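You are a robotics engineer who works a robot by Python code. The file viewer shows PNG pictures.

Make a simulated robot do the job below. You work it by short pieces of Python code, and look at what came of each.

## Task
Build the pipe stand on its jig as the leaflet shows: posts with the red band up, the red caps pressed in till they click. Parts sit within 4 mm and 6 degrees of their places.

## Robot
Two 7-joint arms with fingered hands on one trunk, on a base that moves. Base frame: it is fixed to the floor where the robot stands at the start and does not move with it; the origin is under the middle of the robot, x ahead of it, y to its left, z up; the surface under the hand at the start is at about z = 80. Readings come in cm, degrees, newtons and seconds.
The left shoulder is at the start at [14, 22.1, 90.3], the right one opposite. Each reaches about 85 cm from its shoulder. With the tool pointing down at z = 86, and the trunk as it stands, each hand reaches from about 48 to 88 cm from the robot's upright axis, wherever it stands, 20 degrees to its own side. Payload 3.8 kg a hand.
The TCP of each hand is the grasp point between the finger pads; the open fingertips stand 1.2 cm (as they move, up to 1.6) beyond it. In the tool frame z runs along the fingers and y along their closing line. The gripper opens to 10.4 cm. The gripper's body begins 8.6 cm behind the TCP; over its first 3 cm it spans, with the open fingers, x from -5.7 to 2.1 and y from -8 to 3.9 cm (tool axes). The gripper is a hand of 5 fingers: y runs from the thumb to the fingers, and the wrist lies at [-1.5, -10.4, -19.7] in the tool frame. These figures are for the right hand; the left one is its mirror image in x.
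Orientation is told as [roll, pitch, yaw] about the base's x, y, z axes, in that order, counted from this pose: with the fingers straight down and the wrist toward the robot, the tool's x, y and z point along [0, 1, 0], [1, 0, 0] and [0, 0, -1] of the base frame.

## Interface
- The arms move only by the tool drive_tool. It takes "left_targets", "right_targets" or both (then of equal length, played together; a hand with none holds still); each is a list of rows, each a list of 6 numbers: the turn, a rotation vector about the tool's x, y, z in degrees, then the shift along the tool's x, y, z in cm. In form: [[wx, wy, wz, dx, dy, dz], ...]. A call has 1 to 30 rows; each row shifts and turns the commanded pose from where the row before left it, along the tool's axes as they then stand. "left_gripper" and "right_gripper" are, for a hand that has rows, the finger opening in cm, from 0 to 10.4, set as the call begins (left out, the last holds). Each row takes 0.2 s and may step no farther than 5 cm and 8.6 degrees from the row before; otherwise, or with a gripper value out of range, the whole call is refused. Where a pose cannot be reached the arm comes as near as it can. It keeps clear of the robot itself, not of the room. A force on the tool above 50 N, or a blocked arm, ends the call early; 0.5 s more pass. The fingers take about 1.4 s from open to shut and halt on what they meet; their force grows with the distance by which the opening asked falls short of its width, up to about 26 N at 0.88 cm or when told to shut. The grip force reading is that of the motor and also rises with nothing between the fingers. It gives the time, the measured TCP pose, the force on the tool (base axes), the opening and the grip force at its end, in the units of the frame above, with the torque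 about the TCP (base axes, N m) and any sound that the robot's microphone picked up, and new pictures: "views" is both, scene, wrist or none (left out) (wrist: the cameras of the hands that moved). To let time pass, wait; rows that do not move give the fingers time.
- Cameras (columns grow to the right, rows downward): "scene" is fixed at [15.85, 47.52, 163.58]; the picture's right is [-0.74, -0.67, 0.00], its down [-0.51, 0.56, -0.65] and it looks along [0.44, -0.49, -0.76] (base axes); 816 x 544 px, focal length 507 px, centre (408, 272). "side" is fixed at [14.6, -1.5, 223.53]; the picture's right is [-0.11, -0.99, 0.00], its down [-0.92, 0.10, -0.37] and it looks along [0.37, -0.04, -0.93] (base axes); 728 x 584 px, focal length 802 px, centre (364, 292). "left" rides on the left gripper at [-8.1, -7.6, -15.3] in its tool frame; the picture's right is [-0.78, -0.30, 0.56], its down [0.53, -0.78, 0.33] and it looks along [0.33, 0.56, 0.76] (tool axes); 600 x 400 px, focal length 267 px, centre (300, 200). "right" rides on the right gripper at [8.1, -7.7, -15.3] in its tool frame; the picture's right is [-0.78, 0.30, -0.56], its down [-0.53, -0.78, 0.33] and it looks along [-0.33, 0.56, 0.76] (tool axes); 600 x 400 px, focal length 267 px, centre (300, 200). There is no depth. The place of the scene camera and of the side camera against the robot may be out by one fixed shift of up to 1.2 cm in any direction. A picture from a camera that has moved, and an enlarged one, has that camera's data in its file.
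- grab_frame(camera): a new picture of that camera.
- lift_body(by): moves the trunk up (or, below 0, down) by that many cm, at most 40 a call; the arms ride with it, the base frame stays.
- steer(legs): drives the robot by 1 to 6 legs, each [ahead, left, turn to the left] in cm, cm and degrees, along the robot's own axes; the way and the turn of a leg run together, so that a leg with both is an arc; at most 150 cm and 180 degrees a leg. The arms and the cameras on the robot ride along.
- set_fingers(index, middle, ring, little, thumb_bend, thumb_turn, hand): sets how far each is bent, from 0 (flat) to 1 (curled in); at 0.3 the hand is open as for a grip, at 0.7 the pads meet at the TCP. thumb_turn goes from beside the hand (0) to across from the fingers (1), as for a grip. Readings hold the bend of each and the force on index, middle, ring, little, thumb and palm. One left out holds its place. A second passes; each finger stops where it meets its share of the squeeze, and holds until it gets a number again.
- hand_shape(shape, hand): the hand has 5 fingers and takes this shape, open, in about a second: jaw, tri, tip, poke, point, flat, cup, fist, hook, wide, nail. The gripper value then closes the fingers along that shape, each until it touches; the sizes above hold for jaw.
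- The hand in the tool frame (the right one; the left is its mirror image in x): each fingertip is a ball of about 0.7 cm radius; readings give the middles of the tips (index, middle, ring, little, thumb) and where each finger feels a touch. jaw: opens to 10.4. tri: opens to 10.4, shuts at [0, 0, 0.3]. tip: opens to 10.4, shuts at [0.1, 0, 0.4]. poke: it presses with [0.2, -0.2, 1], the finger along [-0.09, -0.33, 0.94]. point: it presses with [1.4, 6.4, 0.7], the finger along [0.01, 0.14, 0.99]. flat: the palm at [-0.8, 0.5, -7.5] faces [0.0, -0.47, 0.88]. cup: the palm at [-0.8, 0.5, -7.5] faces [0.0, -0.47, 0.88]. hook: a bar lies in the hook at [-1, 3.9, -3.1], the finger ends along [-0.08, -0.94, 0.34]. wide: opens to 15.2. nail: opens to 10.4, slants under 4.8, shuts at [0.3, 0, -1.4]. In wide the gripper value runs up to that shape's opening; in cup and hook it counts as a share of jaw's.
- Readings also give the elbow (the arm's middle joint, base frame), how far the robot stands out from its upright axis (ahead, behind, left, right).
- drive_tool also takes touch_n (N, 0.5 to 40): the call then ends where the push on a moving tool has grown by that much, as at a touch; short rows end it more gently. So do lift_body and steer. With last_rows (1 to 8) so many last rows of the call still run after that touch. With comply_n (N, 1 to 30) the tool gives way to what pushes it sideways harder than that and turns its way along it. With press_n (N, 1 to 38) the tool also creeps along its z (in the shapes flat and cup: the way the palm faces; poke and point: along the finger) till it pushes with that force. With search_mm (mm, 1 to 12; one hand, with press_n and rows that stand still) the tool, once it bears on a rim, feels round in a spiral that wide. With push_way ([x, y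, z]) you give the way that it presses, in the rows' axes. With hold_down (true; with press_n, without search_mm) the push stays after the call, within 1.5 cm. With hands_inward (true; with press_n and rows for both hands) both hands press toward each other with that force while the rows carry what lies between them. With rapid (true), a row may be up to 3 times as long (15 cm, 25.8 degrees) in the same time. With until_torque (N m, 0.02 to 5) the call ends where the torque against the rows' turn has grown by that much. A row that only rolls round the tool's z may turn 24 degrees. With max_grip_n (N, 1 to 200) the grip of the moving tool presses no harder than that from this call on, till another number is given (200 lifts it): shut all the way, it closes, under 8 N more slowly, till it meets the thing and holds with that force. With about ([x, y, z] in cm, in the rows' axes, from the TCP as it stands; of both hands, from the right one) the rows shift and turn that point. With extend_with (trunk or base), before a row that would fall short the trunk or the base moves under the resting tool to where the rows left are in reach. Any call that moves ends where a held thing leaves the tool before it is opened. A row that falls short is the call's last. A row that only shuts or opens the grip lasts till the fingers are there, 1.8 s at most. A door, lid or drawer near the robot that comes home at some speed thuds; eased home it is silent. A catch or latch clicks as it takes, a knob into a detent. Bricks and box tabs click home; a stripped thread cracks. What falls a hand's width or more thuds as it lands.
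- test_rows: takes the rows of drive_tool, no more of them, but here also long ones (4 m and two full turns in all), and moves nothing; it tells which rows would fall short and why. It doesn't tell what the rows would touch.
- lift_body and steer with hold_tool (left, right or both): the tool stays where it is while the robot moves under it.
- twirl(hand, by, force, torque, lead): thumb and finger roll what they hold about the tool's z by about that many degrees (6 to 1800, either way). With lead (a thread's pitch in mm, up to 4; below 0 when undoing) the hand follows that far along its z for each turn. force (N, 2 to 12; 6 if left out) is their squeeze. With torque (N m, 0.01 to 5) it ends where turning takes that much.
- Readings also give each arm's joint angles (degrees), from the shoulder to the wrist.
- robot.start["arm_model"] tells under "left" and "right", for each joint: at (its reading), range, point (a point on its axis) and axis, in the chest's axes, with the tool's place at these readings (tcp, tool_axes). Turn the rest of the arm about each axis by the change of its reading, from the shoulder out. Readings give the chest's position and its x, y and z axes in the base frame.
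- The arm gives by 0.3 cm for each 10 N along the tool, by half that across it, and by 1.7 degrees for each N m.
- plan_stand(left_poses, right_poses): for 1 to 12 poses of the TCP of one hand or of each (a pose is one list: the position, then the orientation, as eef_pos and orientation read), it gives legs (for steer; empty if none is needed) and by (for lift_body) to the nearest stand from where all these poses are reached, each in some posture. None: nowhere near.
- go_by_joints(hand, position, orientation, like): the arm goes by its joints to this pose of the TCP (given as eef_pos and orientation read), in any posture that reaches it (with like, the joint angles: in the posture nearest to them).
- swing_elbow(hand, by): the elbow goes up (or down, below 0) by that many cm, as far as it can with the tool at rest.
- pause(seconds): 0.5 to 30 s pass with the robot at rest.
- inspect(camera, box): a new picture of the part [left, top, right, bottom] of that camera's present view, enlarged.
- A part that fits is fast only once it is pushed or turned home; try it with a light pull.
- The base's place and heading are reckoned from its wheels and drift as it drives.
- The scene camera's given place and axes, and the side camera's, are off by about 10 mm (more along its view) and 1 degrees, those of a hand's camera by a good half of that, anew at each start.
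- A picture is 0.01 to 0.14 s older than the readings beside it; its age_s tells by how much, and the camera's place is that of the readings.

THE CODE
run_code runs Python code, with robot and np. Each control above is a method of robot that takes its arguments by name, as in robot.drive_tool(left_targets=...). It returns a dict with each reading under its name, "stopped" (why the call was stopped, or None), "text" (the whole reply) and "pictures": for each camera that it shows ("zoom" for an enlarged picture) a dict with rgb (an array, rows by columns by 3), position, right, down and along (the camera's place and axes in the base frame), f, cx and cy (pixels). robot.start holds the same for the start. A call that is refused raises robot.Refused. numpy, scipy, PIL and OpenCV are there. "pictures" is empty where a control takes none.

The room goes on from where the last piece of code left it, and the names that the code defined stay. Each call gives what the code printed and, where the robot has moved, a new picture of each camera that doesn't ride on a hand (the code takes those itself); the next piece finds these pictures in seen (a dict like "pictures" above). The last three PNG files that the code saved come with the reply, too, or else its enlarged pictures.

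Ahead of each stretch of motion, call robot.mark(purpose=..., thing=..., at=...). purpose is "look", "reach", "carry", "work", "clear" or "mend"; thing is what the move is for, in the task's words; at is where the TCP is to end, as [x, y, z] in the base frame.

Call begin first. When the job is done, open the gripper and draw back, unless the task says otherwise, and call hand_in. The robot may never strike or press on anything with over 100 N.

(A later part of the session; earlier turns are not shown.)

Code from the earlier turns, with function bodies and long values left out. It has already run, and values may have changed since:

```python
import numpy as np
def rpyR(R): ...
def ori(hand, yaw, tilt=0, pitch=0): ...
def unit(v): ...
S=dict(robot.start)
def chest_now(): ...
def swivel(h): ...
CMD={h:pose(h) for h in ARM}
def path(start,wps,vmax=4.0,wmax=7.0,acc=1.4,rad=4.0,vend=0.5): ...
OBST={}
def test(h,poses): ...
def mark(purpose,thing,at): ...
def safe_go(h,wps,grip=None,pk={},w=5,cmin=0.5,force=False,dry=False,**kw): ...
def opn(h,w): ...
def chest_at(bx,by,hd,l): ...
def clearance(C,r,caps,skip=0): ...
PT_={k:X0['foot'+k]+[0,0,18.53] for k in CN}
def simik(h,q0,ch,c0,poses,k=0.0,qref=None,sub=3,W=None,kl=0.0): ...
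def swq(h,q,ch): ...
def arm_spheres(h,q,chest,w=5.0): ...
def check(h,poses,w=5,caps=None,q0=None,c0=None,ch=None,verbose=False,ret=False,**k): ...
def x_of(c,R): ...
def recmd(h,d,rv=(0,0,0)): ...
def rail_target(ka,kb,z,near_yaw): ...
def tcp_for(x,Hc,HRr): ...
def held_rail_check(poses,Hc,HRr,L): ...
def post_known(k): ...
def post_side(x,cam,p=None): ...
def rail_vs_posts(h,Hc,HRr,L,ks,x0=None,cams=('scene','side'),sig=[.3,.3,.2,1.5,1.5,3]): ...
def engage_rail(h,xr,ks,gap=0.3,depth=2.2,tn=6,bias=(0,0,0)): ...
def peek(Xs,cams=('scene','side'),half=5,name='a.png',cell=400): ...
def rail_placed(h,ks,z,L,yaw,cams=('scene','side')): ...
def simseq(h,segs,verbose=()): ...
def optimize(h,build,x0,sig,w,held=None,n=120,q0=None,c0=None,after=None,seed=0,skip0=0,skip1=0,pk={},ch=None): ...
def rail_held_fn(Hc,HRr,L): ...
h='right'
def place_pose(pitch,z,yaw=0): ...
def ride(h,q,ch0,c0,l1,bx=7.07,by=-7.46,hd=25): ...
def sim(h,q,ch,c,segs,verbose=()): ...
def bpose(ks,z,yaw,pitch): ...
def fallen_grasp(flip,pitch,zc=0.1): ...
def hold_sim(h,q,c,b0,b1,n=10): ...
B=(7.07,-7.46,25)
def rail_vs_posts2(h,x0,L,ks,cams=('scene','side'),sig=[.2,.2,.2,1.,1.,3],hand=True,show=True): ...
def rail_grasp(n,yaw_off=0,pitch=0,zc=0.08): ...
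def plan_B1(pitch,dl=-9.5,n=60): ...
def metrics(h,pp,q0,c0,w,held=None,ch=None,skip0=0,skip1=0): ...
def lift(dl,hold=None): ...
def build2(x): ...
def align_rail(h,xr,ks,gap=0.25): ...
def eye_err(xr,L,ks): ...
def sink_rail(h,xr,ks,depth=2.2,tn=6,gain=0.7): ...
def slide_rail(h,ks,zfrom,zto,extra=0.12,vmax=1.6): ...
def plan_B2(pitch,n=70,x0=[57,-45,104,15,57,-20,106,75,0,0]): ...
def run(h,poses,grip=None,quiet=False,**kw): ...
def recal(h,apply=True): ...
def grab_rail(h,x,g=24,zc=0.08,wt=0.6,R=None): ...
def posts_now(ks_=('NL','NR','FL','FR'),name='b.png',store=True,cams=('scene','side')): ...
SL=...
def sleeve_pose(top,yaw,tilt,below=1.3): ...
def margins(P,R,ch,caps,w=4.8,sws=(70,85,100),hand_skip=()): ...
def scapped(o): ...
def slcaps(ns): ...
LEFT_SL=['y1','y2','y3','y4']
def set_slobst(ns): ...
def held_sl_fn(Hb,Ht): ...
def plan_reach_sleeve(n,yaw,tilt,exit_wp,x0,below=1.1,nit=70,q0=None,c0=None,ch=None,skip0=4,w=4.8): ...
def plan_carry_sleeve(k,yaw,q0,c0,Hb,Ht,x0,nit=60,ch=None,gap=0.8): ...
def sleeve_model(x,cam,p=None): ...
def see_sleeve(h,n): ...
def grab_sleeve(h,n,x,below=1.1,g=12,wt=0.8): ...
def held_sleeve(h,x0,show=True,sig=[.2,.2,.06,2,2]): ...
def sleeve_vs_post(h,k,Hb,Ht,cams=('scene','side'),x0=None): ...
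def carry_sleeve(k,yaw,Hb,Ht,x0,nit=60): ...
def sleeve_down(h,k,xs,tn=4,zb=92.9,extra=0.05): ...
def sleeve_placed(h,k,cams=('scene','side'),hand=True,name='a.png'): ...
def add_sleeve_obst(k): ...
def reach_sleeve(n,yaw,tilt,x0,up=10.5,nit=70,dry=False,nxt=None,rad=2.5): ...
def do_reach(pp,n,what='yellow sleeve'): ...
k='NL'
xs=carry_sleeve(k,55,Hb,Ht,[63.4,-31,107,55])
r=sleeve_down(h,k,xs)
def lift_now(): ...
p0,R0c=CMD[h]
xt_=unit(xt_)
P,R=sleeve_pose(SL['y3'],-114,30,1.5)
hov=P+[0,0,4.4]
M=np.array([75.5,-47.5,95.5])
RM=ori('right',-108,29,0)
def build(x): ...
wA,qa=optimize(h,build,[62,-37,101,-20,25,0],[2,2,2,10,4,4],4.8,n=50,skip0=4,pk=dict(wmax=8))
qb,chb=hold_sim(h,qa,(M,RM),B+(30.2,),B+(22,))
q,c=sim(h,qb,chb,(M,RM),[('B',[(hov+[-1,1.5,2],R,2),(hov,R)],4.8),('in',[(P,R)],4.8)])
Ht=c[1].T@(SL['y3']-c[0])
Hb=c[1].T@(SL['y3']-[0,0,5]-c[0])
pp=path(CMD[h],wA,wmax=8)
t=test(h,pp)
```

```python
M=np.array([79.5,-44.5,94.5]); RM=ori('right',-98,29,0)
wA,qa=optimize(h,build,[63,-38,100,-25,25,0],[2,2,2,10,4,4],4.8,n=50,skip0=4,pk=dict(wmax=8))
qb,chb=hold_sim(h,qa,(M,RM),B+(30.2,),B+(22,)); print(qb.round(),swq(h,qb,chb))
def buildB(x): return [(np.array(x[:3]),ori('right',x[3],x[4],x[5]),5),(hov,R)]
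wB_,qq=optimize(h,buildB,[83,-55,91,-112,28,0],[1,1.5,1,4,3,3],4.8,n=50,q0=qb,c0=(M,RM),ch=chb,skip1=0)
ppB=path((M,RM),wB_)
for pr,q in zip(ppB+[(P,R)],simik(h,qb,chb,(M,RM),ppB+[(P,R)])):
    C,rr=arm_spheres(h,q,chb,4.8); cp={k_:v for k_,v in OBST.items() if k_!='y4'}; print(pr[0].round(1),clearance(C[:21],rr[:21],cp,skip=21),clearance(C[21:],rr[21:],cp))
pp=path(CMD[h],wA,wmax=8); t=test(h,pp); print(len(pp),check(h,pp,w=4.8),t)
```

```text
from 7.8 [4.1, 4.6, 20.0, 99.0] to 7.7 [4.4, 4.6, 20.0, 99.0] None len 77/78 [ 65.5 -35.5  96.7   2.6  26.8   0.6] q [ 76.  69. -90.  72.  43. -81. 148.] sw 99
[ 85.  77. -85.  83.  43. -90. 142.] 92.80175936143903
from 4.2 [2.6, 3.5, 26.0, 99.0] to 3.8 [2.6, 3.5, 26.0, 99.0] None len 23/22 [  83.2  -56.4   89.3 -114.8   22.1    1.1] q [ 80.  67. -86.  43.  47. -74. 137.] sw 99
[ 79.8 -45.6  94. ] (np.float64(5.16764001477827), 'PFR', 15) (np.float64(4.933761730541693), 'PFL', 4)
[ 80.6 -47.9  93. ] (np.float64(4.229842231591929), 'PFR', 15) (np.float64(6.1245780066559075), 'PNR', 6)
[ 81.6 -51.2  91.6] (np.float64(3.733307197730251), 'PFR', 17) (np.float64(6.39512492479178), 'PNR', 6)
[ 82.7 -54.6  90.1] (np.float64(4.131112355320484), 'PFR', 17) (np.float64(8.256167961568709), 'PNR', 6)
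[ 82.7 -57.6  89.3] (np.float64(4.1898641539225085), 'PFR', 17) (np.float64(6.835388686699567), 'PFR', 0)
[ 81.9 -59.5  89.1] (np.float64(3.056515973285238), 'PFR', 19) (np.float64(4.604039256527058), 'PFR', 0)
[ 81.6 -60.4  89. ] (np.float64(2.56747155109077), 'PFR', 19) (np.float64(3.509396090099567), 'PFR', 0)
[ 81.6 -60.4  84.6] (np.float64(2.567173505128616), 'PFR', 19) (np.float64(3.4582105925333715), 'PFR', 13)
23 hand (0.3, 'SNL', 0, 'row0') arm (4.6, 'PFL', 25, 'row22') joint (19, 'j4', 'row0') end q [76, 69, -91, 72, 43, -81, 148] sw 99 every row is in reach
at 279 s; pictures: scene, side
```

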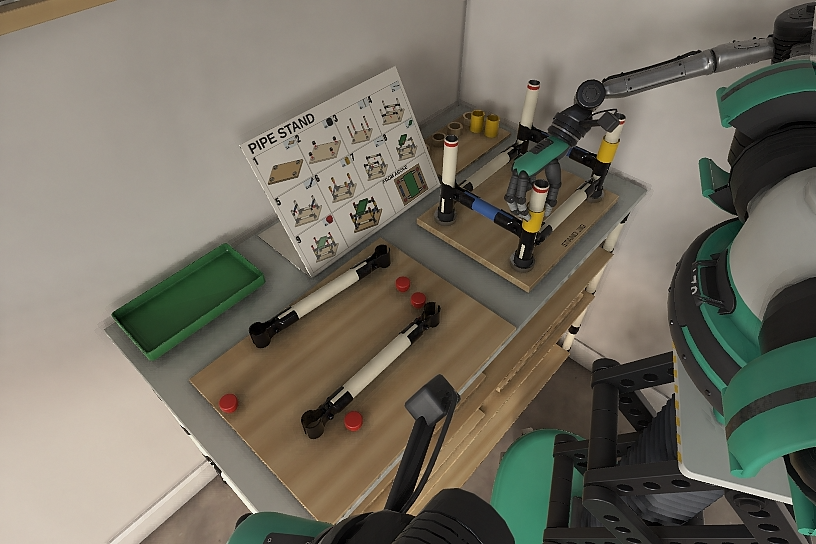

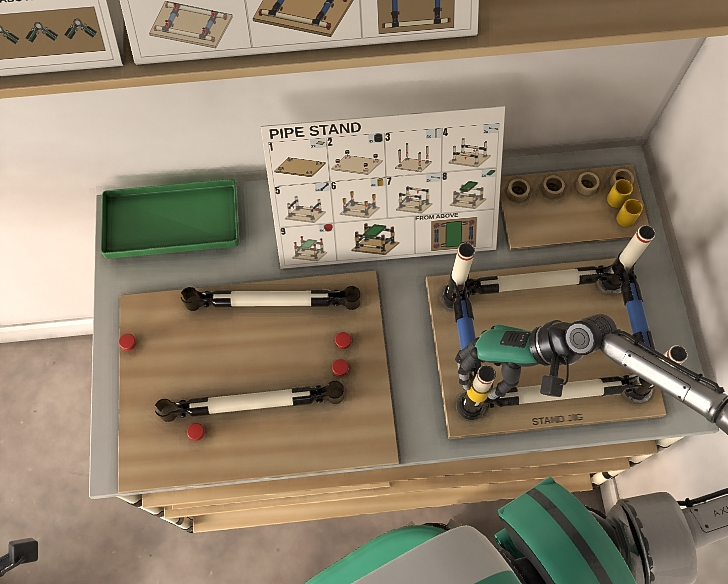

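```python
mark('clear','yellow sleeve',CMD[h][0]); opn(h,4.8)
mark('reach','yellow sleeve',hov); r=run(h,pp)
if not r['stopped']:
    s0=swivel(h); r=lift(-3,hold='right'); print(r['stopped'])
    if abs(swivel(h)-s0)<8 and not r['stopped']:
        r=lift(-5.2,hold='right'); print(r['stopped'],S['right_joint angles'],chest_now()[1])
```

```text
t281.1 right p [ 46.97 -23.89  96.76] rpy [22.9 -0.4 54.9] err [-0.2  -0.05  0.05] [ 0.05  0.21 -0.05] F [-0.2, -0.2, 0.1] w 4.68 g 0.2 ff [0.0, 0.1, 0.0, 0.0, 0.0, 0.1] sw 102 elb [23.19, -55.71, 125.91] lift -32.2
   > right joints allow a turn about the tool's z of: [160.0, -170.0]
t286.1 right p [ 79.44 -44.37  94.53] rpy [ 29.    0.2 -98. ] err [-0.06  0.13  0.03] [ 0.2  -0.03  0.  ] F [0.7, 0.2, -0.6] w 4.68 g 0.1 ff [0.0, 0.0, 0.0, 0.0, 0.0, 0.1] sw 101 elb [41.46, -45.04, 121.2] lift -32.2
   > right joints allow a turn about the tool's z of: [70.0, -110.0]
left moved [-0.05 -0.01 -3.22] err vs. plain ride [-0.05 -0.02 -0.02]
t287.3 right p [ 79.38 -44.57  94.57] rpy [ 29.    0.1 -97.9] err [-0.12 -0.07  0.07] [ 0.1  -0.01  0.1 ] F [0.7, 0.2, 0.1] w 4.68 g 0.0 ff [0.0, 0.0, 0.0, 0.1, 0.0, 0.0] sw 98 elb [40.92, -45.98, 119.07] lift -29.2
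None
left moved [ 0.01 -0.1  -4.92] err vs. plain ride [-0.04 -0.12  0.26]
t288.8 right p [ 79.55 -44.32  94.53] rpy [ 28.9   0.1 -97.9] err [0.05 0.18 0.03] [0.11 0.09 0.1 ] F [0.3, -0.3, -1.1] w 4.68 g 0.1 ff [0.0, 0.0, 0.1, 0.0, 0.1, 0.0] sw 93 elb [40.75, -47.23, 115.02] lift -24.0
None [89.2, 77.4, -88.7, 83.7, 43.8, -89.9, 141.9] [  7.68  -7.37 116.73]
at 289 s; pictures: scene, side
```

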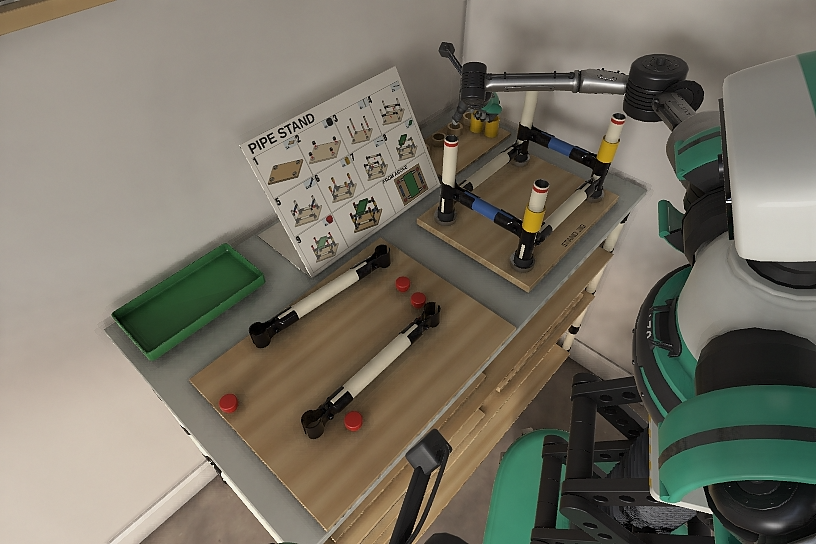

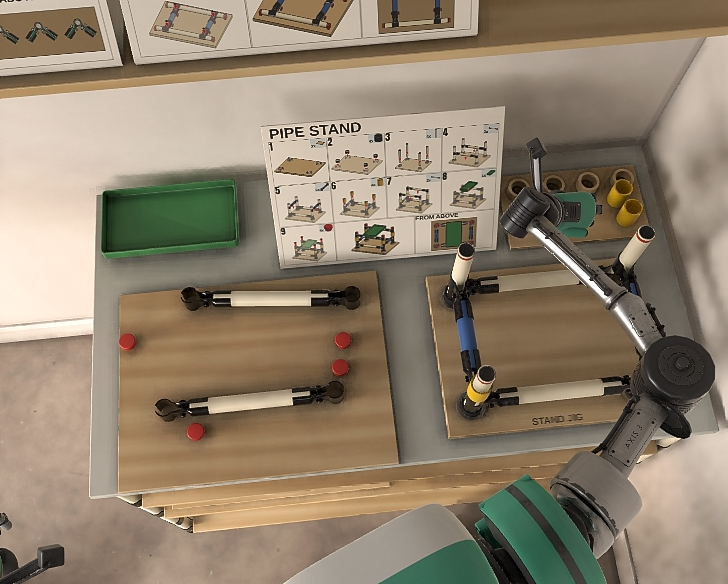

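```python
r=safe_go(h,wB_,w=4.8)
if r and not r['stopped']:
    x=see_sleeve(h,'y3')
    if np.linalg.norm(x-SL['y3'])<0.45: Hb,Ht=grab_sleeve(h,'y3',x,below=1.5,wt=0.6)
```

```text
7 hand (2.4, 'PFR', 19, 'row6') arm (3.4, 'PFR', 21, 'row6') joint (25, 'j6', 'row0') end q [82, 68, -90, 45, 48, -74, 137] sw 100 
   every row is in reach
t290.7 right p [ 81.36 -60.41  89.17] rpy [  30.    -0.2 -113.8] err [-0.21  0.01  0.15] [-0.18  0.08  0.2 ] F [0.6, 0.3, -0.3] w 4.7 g 0.0 ff [0.0, 0.0, 0.0, 0.1, 0.0, 0.1] sw 98 elb [43.37, -43.91, 112.65] lift -24.0
   > right joints allow a turn about the tool's z of: [10.0, -160.0]
y3 [ 81.6  -60.55  85.8 ] [-0.11  0.02  0.  ] 0.94 84
t291.6 right p [ 81.51 -60.62  84.57] rpy [  29.8   -0.2 -113.9] err [-0.09 -0.13 -0.01] [-0.1   0.26  0.1 ] F [0.0, 0.6, 0.7] w 4.7 g 0.1 ff [0.0, 0.0, 0.0, 0.0, 0.0, 0.1] sw 102 elb [44.37, -41.69, 110.24] lift -24.0
   > right joints allow a turn about the tool's z of: [10.0, -100.0]
t294.4 right p [ 81.52 -60.59  84.58] rpy [  29.8   -0.3 -113.7] err [-0.08 -0.1   0.  ] [-0.19  0.3   0.3 ] F [0.2, 0.8, -0.3] w 2.86 g 11.8 ff [5.1, 5.2, 0.0, 0.0, 10.7, 0.0] sw 102 elb [44.37, -41.69, 110.24] lift -24.0
   > right joints allow a turn about the tool's z of: [10.0, -100.0]
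[[0.62, 1.61, 0.29], [-0.71, 1.77, 0.51], None, None, [0.04, -1.77, 0.29]]
held [ 81.54 -60.5   85.84  -1.85   1.14] 0.95 105 Ht [ 0.61 -0.09 -1.1 ] Hb [-1.71 -0.09  3.33]
at 294 s; pictures: scene, side, a.png
```

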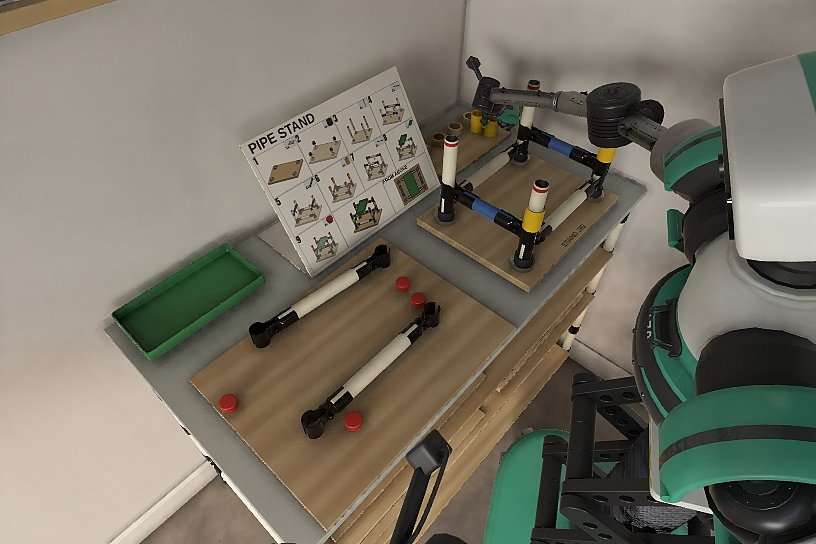

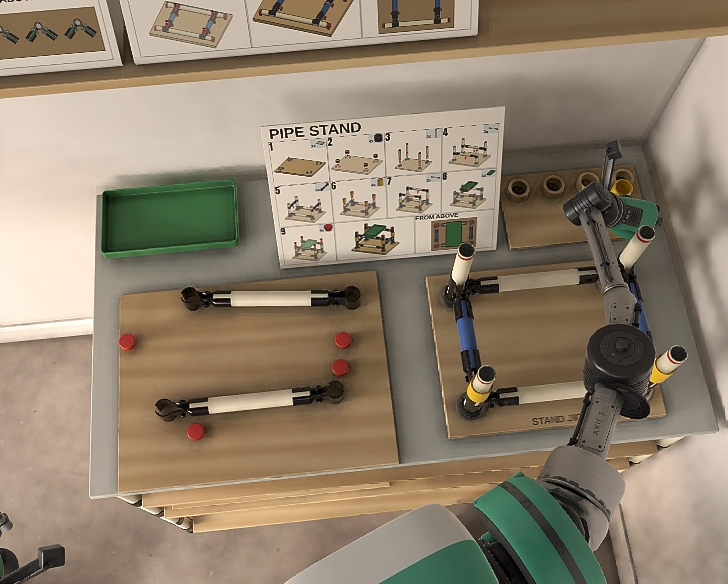

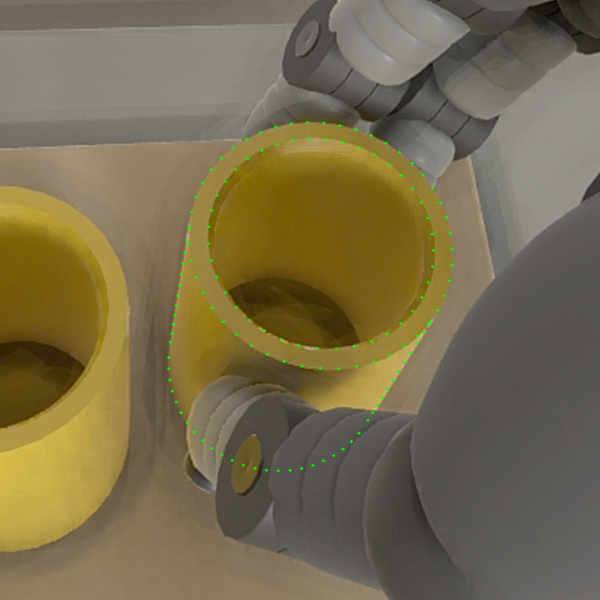

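```python
LEFT_SL.remove('y3'); set_slobst(LEFT_SL)
def row_clear(pp,w=3.5,skipn=()):
    cp={k_:v for k_,v in OBST.items() if k_ not in skipn}; out=[]
    for q in simik(h,S[h+'_joint angles'],chest_now(),CMD[h],pp):
        C,rr=arm_spheres(h,q,chest_now(),w); out.append((clearance(C[:21],rr[:21],cp,skip=21)[0],clearance(C[21:],rr[21:],cp)[0]))
    return np.array(out)
def carry_sleeve(k,yaw,Hb,Ht,x0,nit=60):
    wB,q=plan_carry_sleeve(k,yaw,np.array(S[h+'_joint angles']),CMD[h],Hb,Ht,x0,nit=nit,gap=0.7)
    pp=path(CMD[h],wB,wmax=8); t=test(h,pp); f=held_sl_fn(Hb,Ht); hc=min(f(pr) for pr in pp[3:-4]); c=check(h,pp,w=3.5); rc=row_clear(pp,skipn=tuple(SL)); print(len(pp),c,'held',round(hc,1),t,rc.min(0))
    if 'every row' not in t or hc<1.3 or rc.min()<1.8: print('NOT RUN',rc.T); return None
    mark('carry','yellow sleeve',pp[-1][0]); r=run(h,pp+[pp[-1]]); print(S[h+'_touch'])
    return None if r['stopped'] else sleeve_vs_post(h,k,Hb,Ht)
k='FR'; xs=carry_sleeve(k,-100,Hb,Ht,[81,-58,110,50])
```

```text
from 6.2 [2.3, 3.2, 9.0, 4.5] to 4.8 [3.4, 3.3, 11.0, 4.8] [99.0, 8.3, 13.0, 99.0] len 45/42 [ 84.1 -60.3 109.6  70.9   4.4  -1.5   2.1  -3.1   0.6   4.2] q [ 103.  102.  -81.  104.   46. -104.  124.] sw 81
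   slide hand (3.1, 'blueR', 1, 'row5') arm (8.6, 'PNR', 30, 'row5') joint (12, 'j6', 'row0') end q [96, 104, -94, 106, 44, -90, 137] sw 92
13 hand (1.0, 'y4', 4, 'row0') arm (3.3, 'PFR', 34, 'row0') joint (11, 'j6', 'row10') end q [103, 102, -81, 104, 46, -104, 124] sw 80 held 4.8 every row is in reach [2.58 3.26]
t297.4 right p [ 68.06 -54.08 107.73] rpy [  27.6   -0.2 -100.1] err [-0.    0.07 -0.16] [-0.19  0.08 -0.1 ] F [-0.2, -0.5, -0.1] w 2.86 g 12.1 ff [5.2, 5.1, 0.0, 0.0, 10.5, 0.1] sw 81 elb [29.78, -53.5, 116.16] lift -24.0
   > right joints allow a turn about the tool's z of: [30.0, -100.0]
[[0.7, 1.62, 0.35], [-0.65, 1.79, 0.39], None, None, [0.09, -1.75, 0.26]]
sleeve [ 68.2  -54.09 109.09  -1.02  -0.05   0.22   0.06   0.06   0.1    0.02] 0.87 
  bottom - post top [ 0.09 -0.04  0.64] post [ 68.2  -54.04 103.45] [-0.08  0.43]
at 297 s; pictures: scene, side, a.png
```

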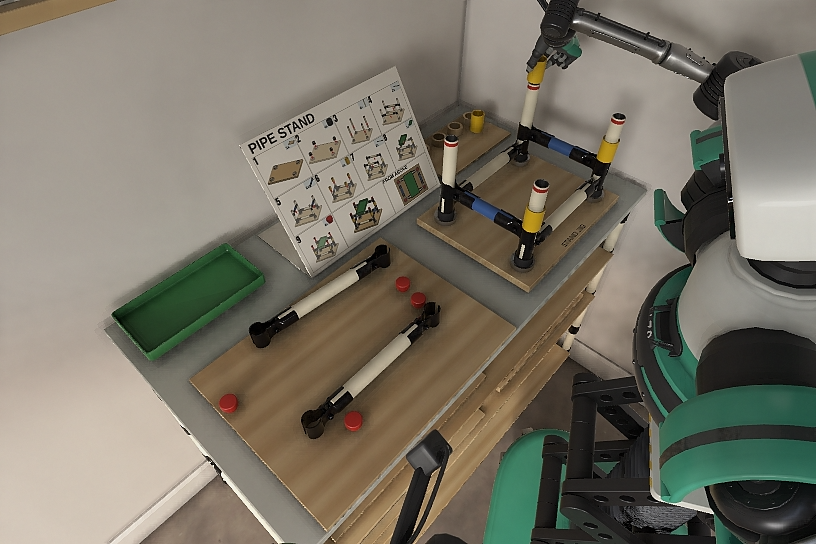

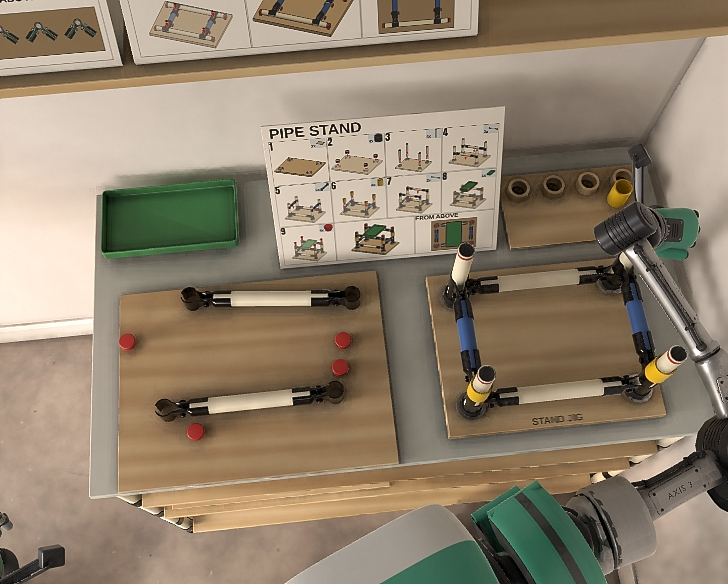

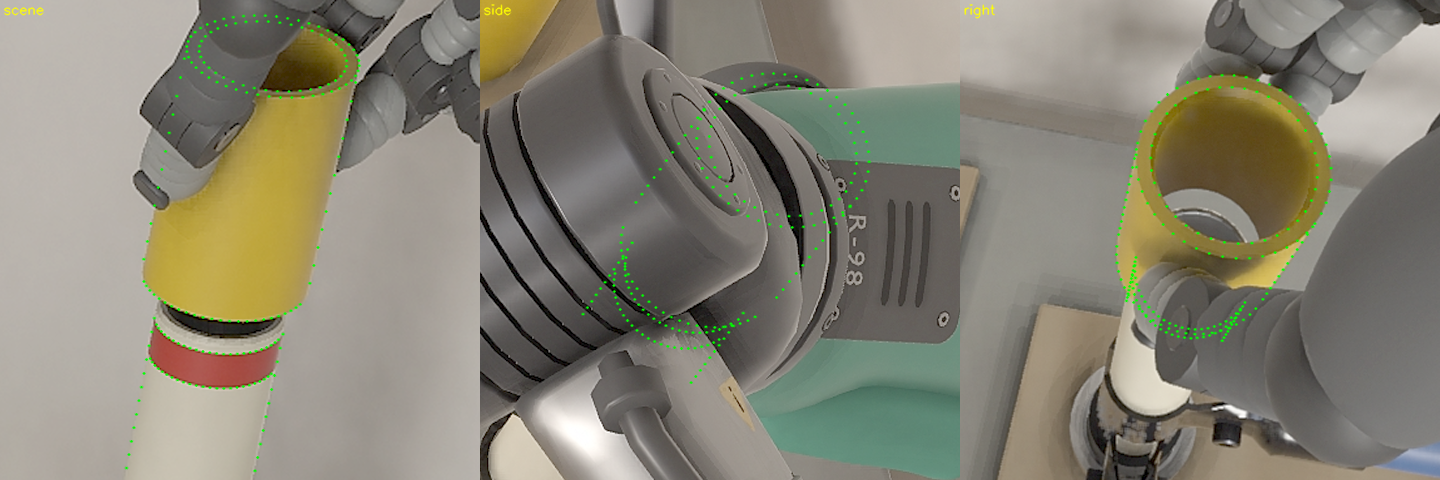

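```python
r=sleeve_down(h,k,xs)
if r and not r['stopped']: xk=sleeve_placed(h,k)
else: peek([PT_[k]],cams=('scene','right'))
```

```text
every row is in reach
t302.7 right p [ 67.93 -54.14  96.71] rpy [  27.    -0.7 -100.1] err [-0.12  0.02  0.05] [-0.1  -0.18 -0.09] F [0.6, -0.1, 0.5] w 2.93 g 12.9 ff [6.2, 5.7, 0.0, 0.1, 10.7, 0.0] sw 93 elb [28.95, -53.8, 116.12] lift -24.0
   > right joints allow a turn about the tool's z of: [50.0, -360.0]
sleeve bottom by the hand at 93.07 [[0.57, 1.59, 0.33], [-0.66, 1.68, 0.51], None, None, [0.09, -1.82, 0.29]]
FR sleeve top [ 68.11 -54.15  98.01] off [-0.1  -0.05  0.11] 0.6 52
at 303 s; pictures: scene, side, a.png
```

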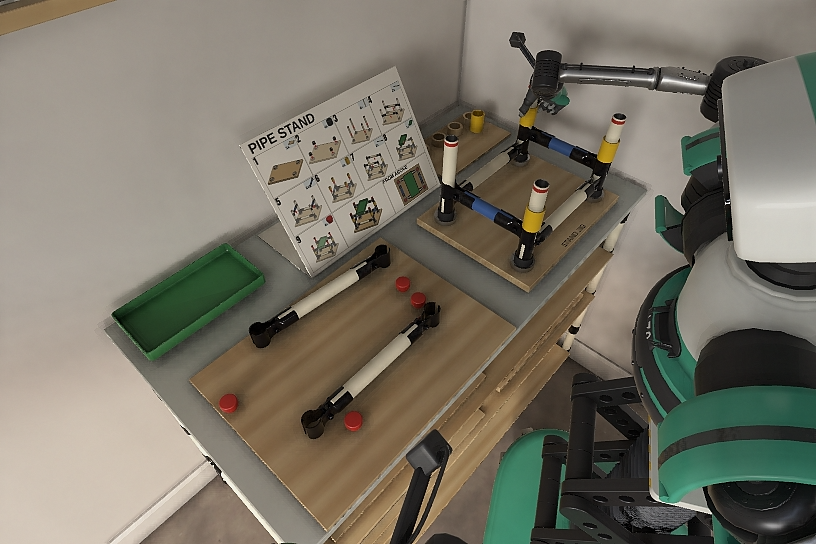

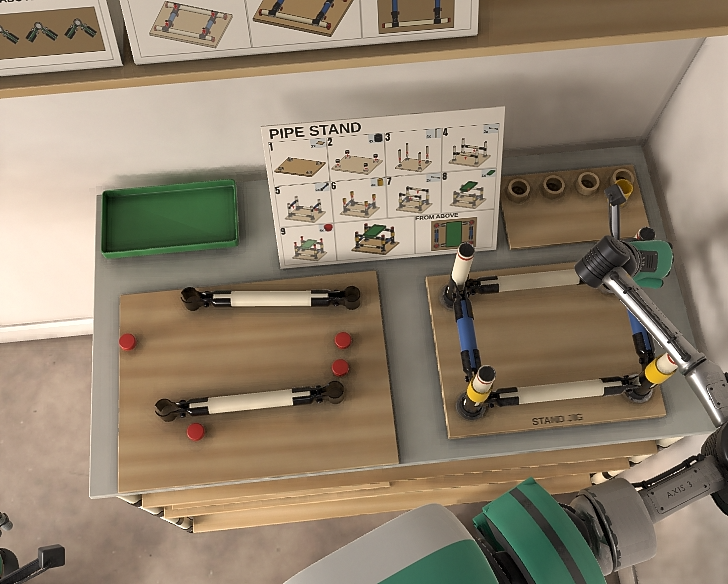

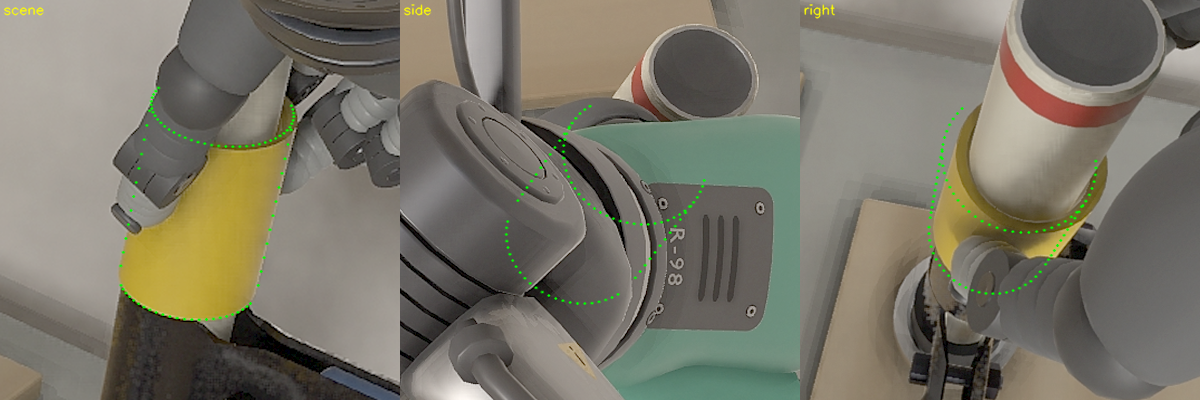

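```python
p0,R0c=CMD[h]
wA,q,c=plan_reach_sleeve('y4',-108,42,(p0+[0,0,10.5],R0c,2.5),[78,-54,107,20,86,-57,99,70],below=1.7,skip0=5,nit=80)
Ht=c[1].T@(SL['y4']-c[0]); Hb=c[1].T@(SL['y4']-[0,0,5]-c[0]); add_sleeve_obst('FR'); plan_carry_sleeve('FL',-35,q,c,Hb,Ht,[82,-48,108,40],nit=40)
pp=path(CMD[h],wA,wmax=8); t=test(h,pp); print(len(pp),check(h,pp,w=4.8),t); print(np.c_[np.array([np.r_[p,rpyR(R_)] for p,R_ in pp]),row_clear(pp,4.8)].round(1))
```

```text
from 4.5 [3.5, 4.1, 12.0, 99.0] to 4.4 [3.5, 4.1, 13.0, 99.0] [99.0, 4.1, 21.0, 99.0] len 44/45 [ 77.5 -56.6 106.8  19.2  84.3 -56.8  98.   67.7  -1.3   0.3  -1.9  -2.4] q [ 80.  67. -93.  44.  41. -62. 149.] sw 104
   in 3 hand (4.6, 'wallR', 5, 'row0') arm (4.1, 'PFR', 34, 'row0') joint (21, 'j7', 'row1') end q [75, 61, -93, 36, 43, -57, 151] sw 108
from 9.0 [2.8, 4.1, 13.0, 5.2] to 8.0 [3.5, 4.4, 13.0, 5.5] [99.0, 2.7, 12.0, 99.0] len 72/74 [ 82.  -44.1 105.1  38.3   1.6   0.2  -0.1  -5.   -1.2   3. ] q [100. 104. -82. 131.  56. -62. 110.] sw 86
   slide hand (2.8, 'blueL', 1, 'row5') arm (2.7, 'PNL', 25, 'row5') joint (11, 'j4', 'row1') end q [92, 104, -97, 131, 33, -49, 126] sw 95
13 hand (0.1, 'SFR', 4, 'row0') arm (4.1, 'PFR', 34, 'row12') joint (12, 'j6', 'row3') end q [80, 67, -93, 44, 41, -62, 149] sw 104 every row is in reach
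[[  68.1  -54.2   97.9   26.8   -0.6 -100.     0.1    8.9]
 [  68.1  -54.2  100.3   26.8   -0.6 -100.     0.4    8.9]
 [  68.1  -54.2  103.9   26.8   -0.6 -100.     0.7    8.9]
 [  69.5  -54.5  107.    27.    -0.4 -100.2    2.8    9.3]
 [  73.1  -55.5  107.    27.3    0.1 -100.8    3.8    8.8]
 [  76.7  -56.3  106.1   28.2    0.5 -101.6    3.5    8.5]
 [  79.7  -56.6  103.9   30.1    0.3 -102.8    3.9    7.6]
 [  82.   -56.7  100.9   32.4   -0.1 -104.1    3.6    6.9]
 [  83.8  -57.1   97.7   34.9   -0.3 -105.4    3.6    6.3]
 [  85.   -57.9   94.2   37.6   -0.3 -106.5    4.     5.4]
 [  85.5  -58.7   91.4   39.8   -0.2 -107.2    4.1    4.7]
 [  85.8  -59.3   89.5   41.3   -0.1 -107.7    4.3    4.4]
 [  85.9  -59.5   88.6   42.     0.  -108.     4.4    4.1]]
at 303 s; pictures: scene, side
```

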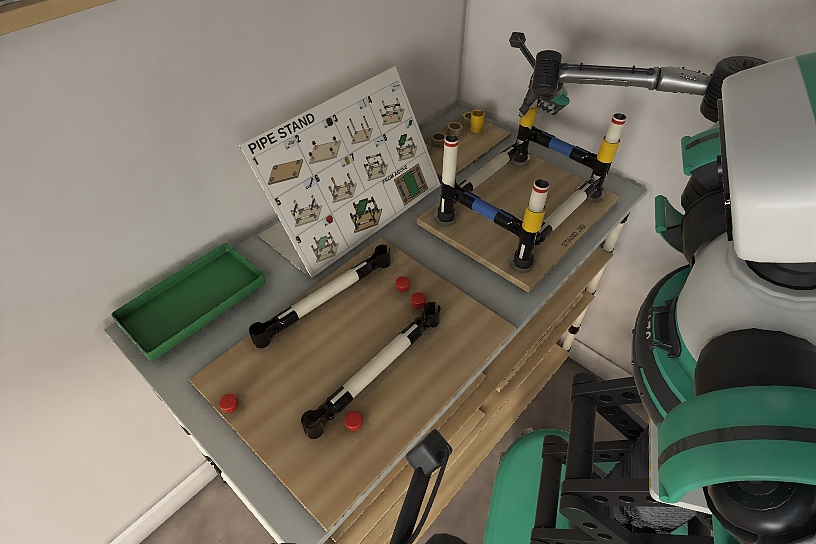

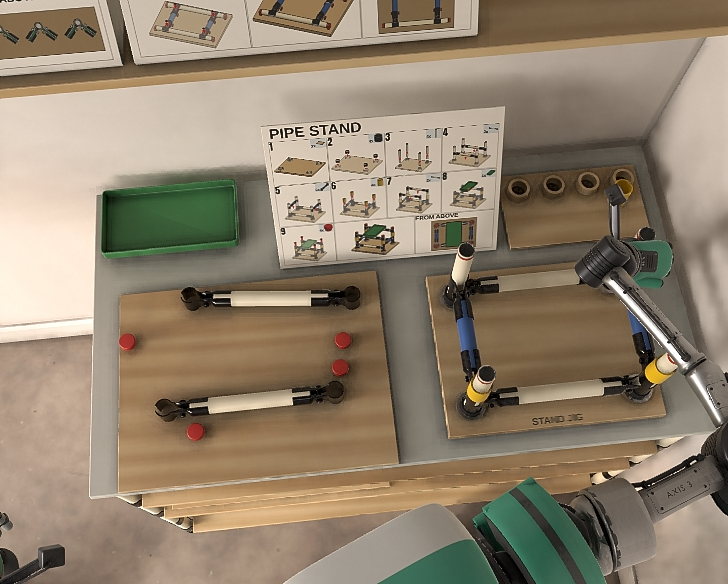

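```python
x=do_reach(pp,'y4')
if x is not None and np.linalg.norm(x-SL['y4'])<0.45:
    Hb,Ht=grab_sleeve(h,'y4',x,below=1.7,wt=0.6)
```

```text
t304.4 right p [ 67.94 -54.14  96.68] rpy [  27.    -0.7 -100.1] err [-0.11  0.02  0.02] [-0.1  -0.18 -0.09] F [0.3, 0.3, -0.1] w 4.71 g 0.0 ff [0.0, 0.1, 0.0, 0.1, 0.0, 0.1] sw 93 elb [28.95, -53.8, 116.12] lift -24.0
   > right joints allow a turn about the tool's z of: [50.0, -360.0]
[[0.57, 1.59, 0.33], [-0.66, 1.68, 0.51], None, None, [0.09, -1.82, 0.29]]
t307.4 right p [ 85.66 -59.67  88.63] rpy [  41.7   -0.2 -108. ] err [-0.28 -0.14  0.06] [-0.1   0.35 -0.  ] F [-0.2, 0.0, -0.5] w 4.71 g 0.0 ff [0.0, 0.0, 0.0, 0.1, 0.1, 0.0] sw 104 elb [43.83, -42.96, 112.04] lift -24.0
   > right joints allow a turn about the tool's z of: [20.0, -100.0]
y4 [ 85.98 -59.71  85.81] [-0.17 -0.03  0.01] 0.94 79
t308.3 right p [ 85.79 -59.77  84.45] rpy [  41.7   -0.1 -107.8] err [-0.19 -0.23  0.09] [-0.    0.32  0.2 ] F [-1.0, -0.1, 0.0] w 4.71 g 0.1 ff [0.1, 0.1, 0.0, 0.0, 0.0, 0.0] sw 107 elb [45.09, -40.75, 109.66] lift -24.0
   > right joints allow a turn about the tool's z of: [10.0, -90.0]
t311.1 right p [ 85.77 -59.8   84.5 ] rpy [  41.7   -0.2 -107.8] err [-0.21 -0.26  0.14] [-0.1   0.35  0.2 ] F [-0.7, -0.5, 0.3] w 2.93 g 11.6 ff [5.3, 5.3, 0.0, 0.1, 11.0, 0.1] sw 107 elb [45.09, -40.75, 109.66] lift -24.0
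   > right joints allow a turn about the tool's z of: [10.0, -90.0]
[[0.74, 1.58, 0.24], [-0.7, 1.53, 0.5], None, None, [-0.01, -1.75, 0.28]]
held [ 85.96 -59.71  85.83  -1.51   0.09] 0.94 108 Ht [ 1.   -0.14 -0.89] Hb [-2.23 -0.19  2.93]
at 311 s; pictures: scene, side, a.png
```

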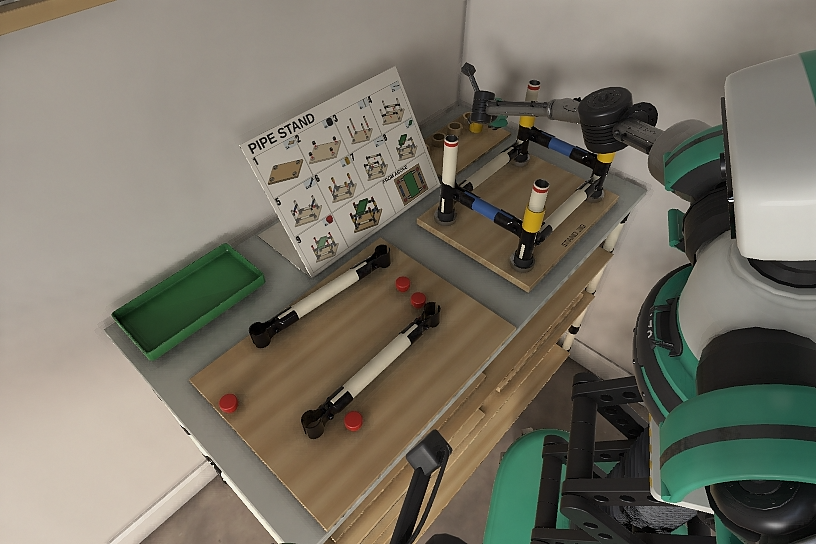

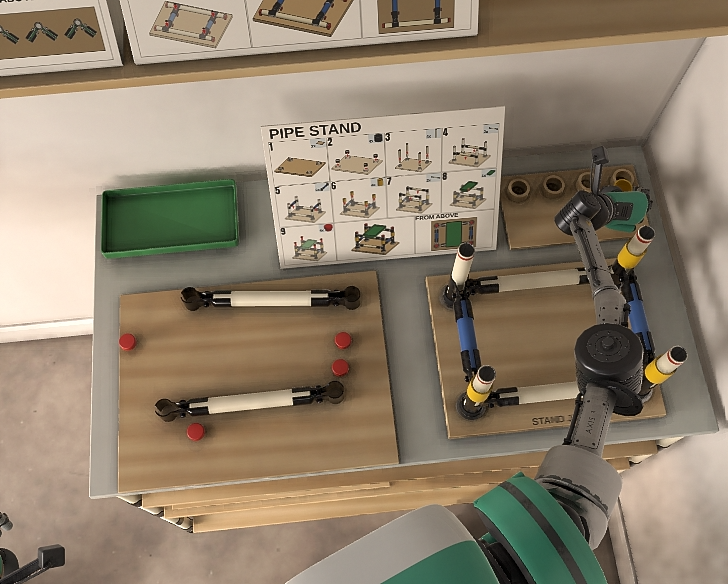

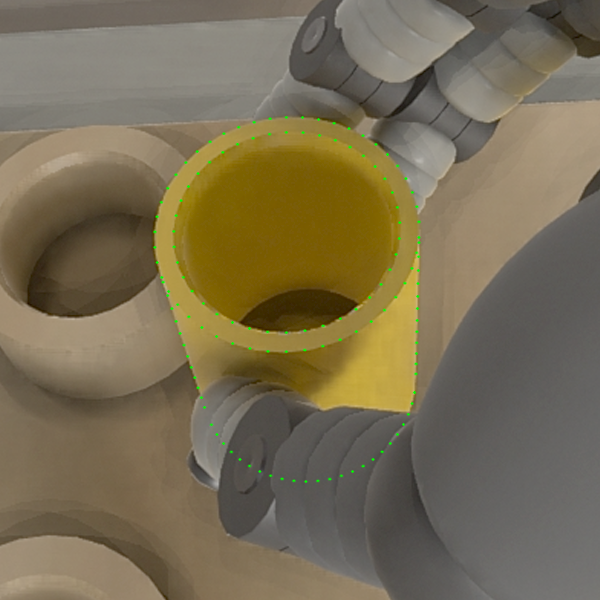

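```python
LEFT_SL.remove('y4'); set_slobst(LEFT_SL); k='FL'
best_=None
for yaw in (-25,-12,0,15):
    caps={n:c for n,c in OBST.items() if n!='P'+k}
    os_=[margins(*sleeve_pose(np.r_[PT_[k][:2],z],yaw,40.5,1.7),chest_now(),caps,sws=(sw,))[0] for z,sw in((110,86),(97.9,95))]; print(yaw,np.round(os_,1).tolist())
xs=carry_sleeve(k,-10,Hb,Ht,[82,-44,105,35])
```

```text
-25 [[17.6, 8.7, 9.0, 126.4, 86.0, 4.0], [17.4, 5.1, 2.9, 126.6, 95.0, 4.0]]
-12 [[24.2, 8.7, 9.0, 119.8, 86.0, 4.0], [24.0, 8.4, 2.8, 120.0, 95.0, 4.0]]
0 [[31.9, 9.0, 9.0, 112.1, 86.0, 4.0], [31.8, 8.2, 2.7, 112.2, 95.0, 4.0]]
15 [[42.6, 9.9, 9.0, 100.8, 86.0, 5.0], [38.9, 7.3, 2.8, 101.0, 95.0, 5.0]]
from 8.1 [3.1, 4.2, 23.0, 3.2] to 7.6 [3.7, 3.9, 24.0, 2.0] [99.0, 8.6, 24.0, 99.0] len 76/78 [ 81.7 -39.5 102.5  29.    0.5  -0.1   0.3   1.7   0.4   2.1] q [ 98. 106. -81. 119.  86. -47.  65.] sw 85
   slide hand (3.0, 'blueL', 1, 'row5') arm (8.6, 'wallR', 27, 'row3') joint (24, 'j4', 'row0') end q [90, 106, -94, 119, 73, -28, 71] sw 96
19 hand (2.9, 'PFL', 1, 'row18') arm (3.9, 'PFR', 34, 'row1') joint (23, 'j7', 'row0') end q [98, 106, -81, 119, 86, -47, 65] sw 85 held 2.0 every row is in reach [2.85 3.93]
t315.3 right p [ 68.21 -24.37 107.77] rpy [ 40.2  -0.7 -10.2] err [-0.11 -0.09 -0.04] [-0.06 -0.12 -0.2 ] F [0.1, -0.1, -0.2] w 2.93 g 12.4 ff [5.4, 5.0, 0.0, 0.0, 10.5, 0.0] sw 85 elb [28.29, -54.41, 116.45] lift -24.0
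   > right joints allow a turn about the tool's z of: [130.0, -90.0]
[[0.7, 1.58, 0.32], [-0.71, 1.55, 0.43], None, None, [-0.03, -1.85, 0.32]]
sleeve [ 68.22 -24.13 109.13  -0.73  -2.44   0.12   0.16   0.05   0.08  -0.01] 0.92 
  bottom - post top [0.   0.16 0.71] post [ 68.28 -24.08 103.43] [-0.21  0.17]
at 315 s; pictures: scene, side, a.png
```

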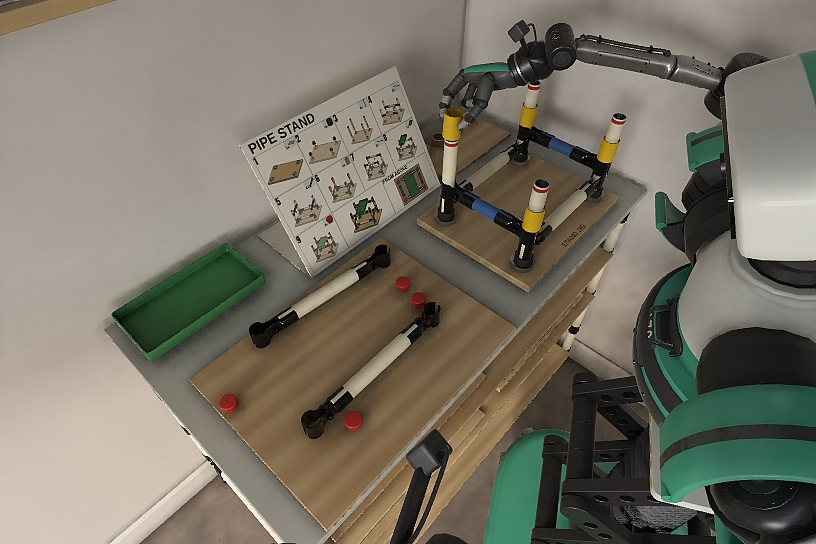

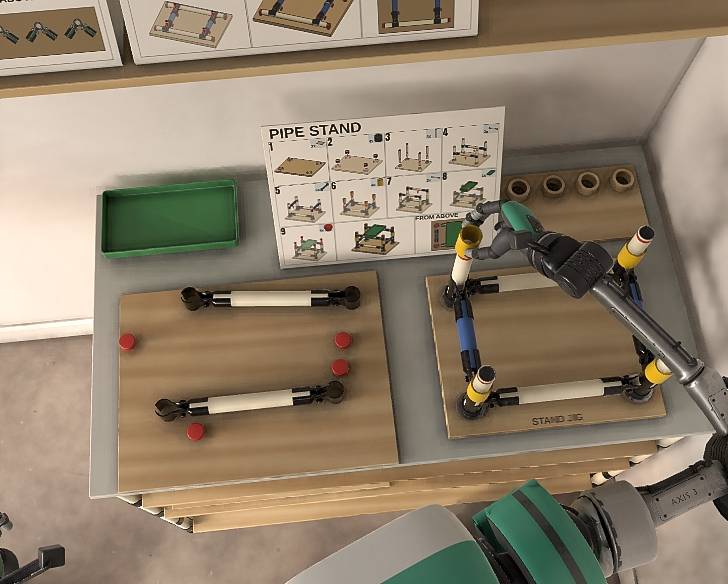

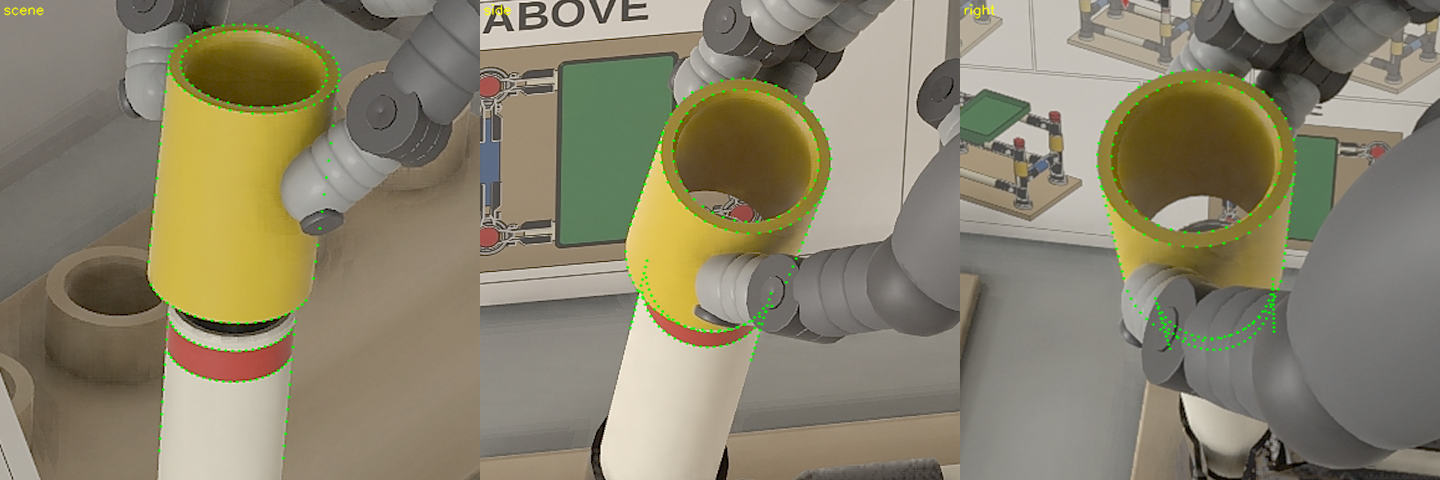

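```python
r=sleeve_down(h,k,xs)
if r and not r['stopped']:
    xk=sleeve_placed(h,k); sleeve_placed(h,'FR',hand=False,name='b.png'); add_sleeve_obst('FL'); recal(h)
else: peek([PT_[k]],cams=('scene','right'))
```

```text
every row is in reach
t320.7 right p [ 68.3  -24.45  96.54] rpy [ 37.4  -0.7 -10.2] err [-0.09 -0.14  0.01] [-0.21 -0.15 -0.22] F [0.0, -0.6, 0.7] w 2.79 g 12.1 ff [6.5, 5.3, 0.1, 0.0, 11.1, 0.0] sw 95 elb [28.55, -53.98, 116.53] lift -24.0
   > right joints allow a turn about the tool's z of: [140.0, -10.0]
sleeve bottom by the hand at 92.91 [[0.73, 1.6, 0.45], [-0.64, 1.55, 0.45], None, None, [-0.04, -1.75, 0.26]]
FL sleeve top [ 68.34 -24.06  97.9 ] off [0.04 0.05 0.  ] 0.95 152
FR sleeve top [ 68.15 -54.1   97.88] off [-0.06 -0.   -0.02] 0.97 88
recal 10 [-0.12 -0.05 -0.01 -0.09  0.08 -0.03]
at 321 s; pictures: scene, side, a.png, b.png
```

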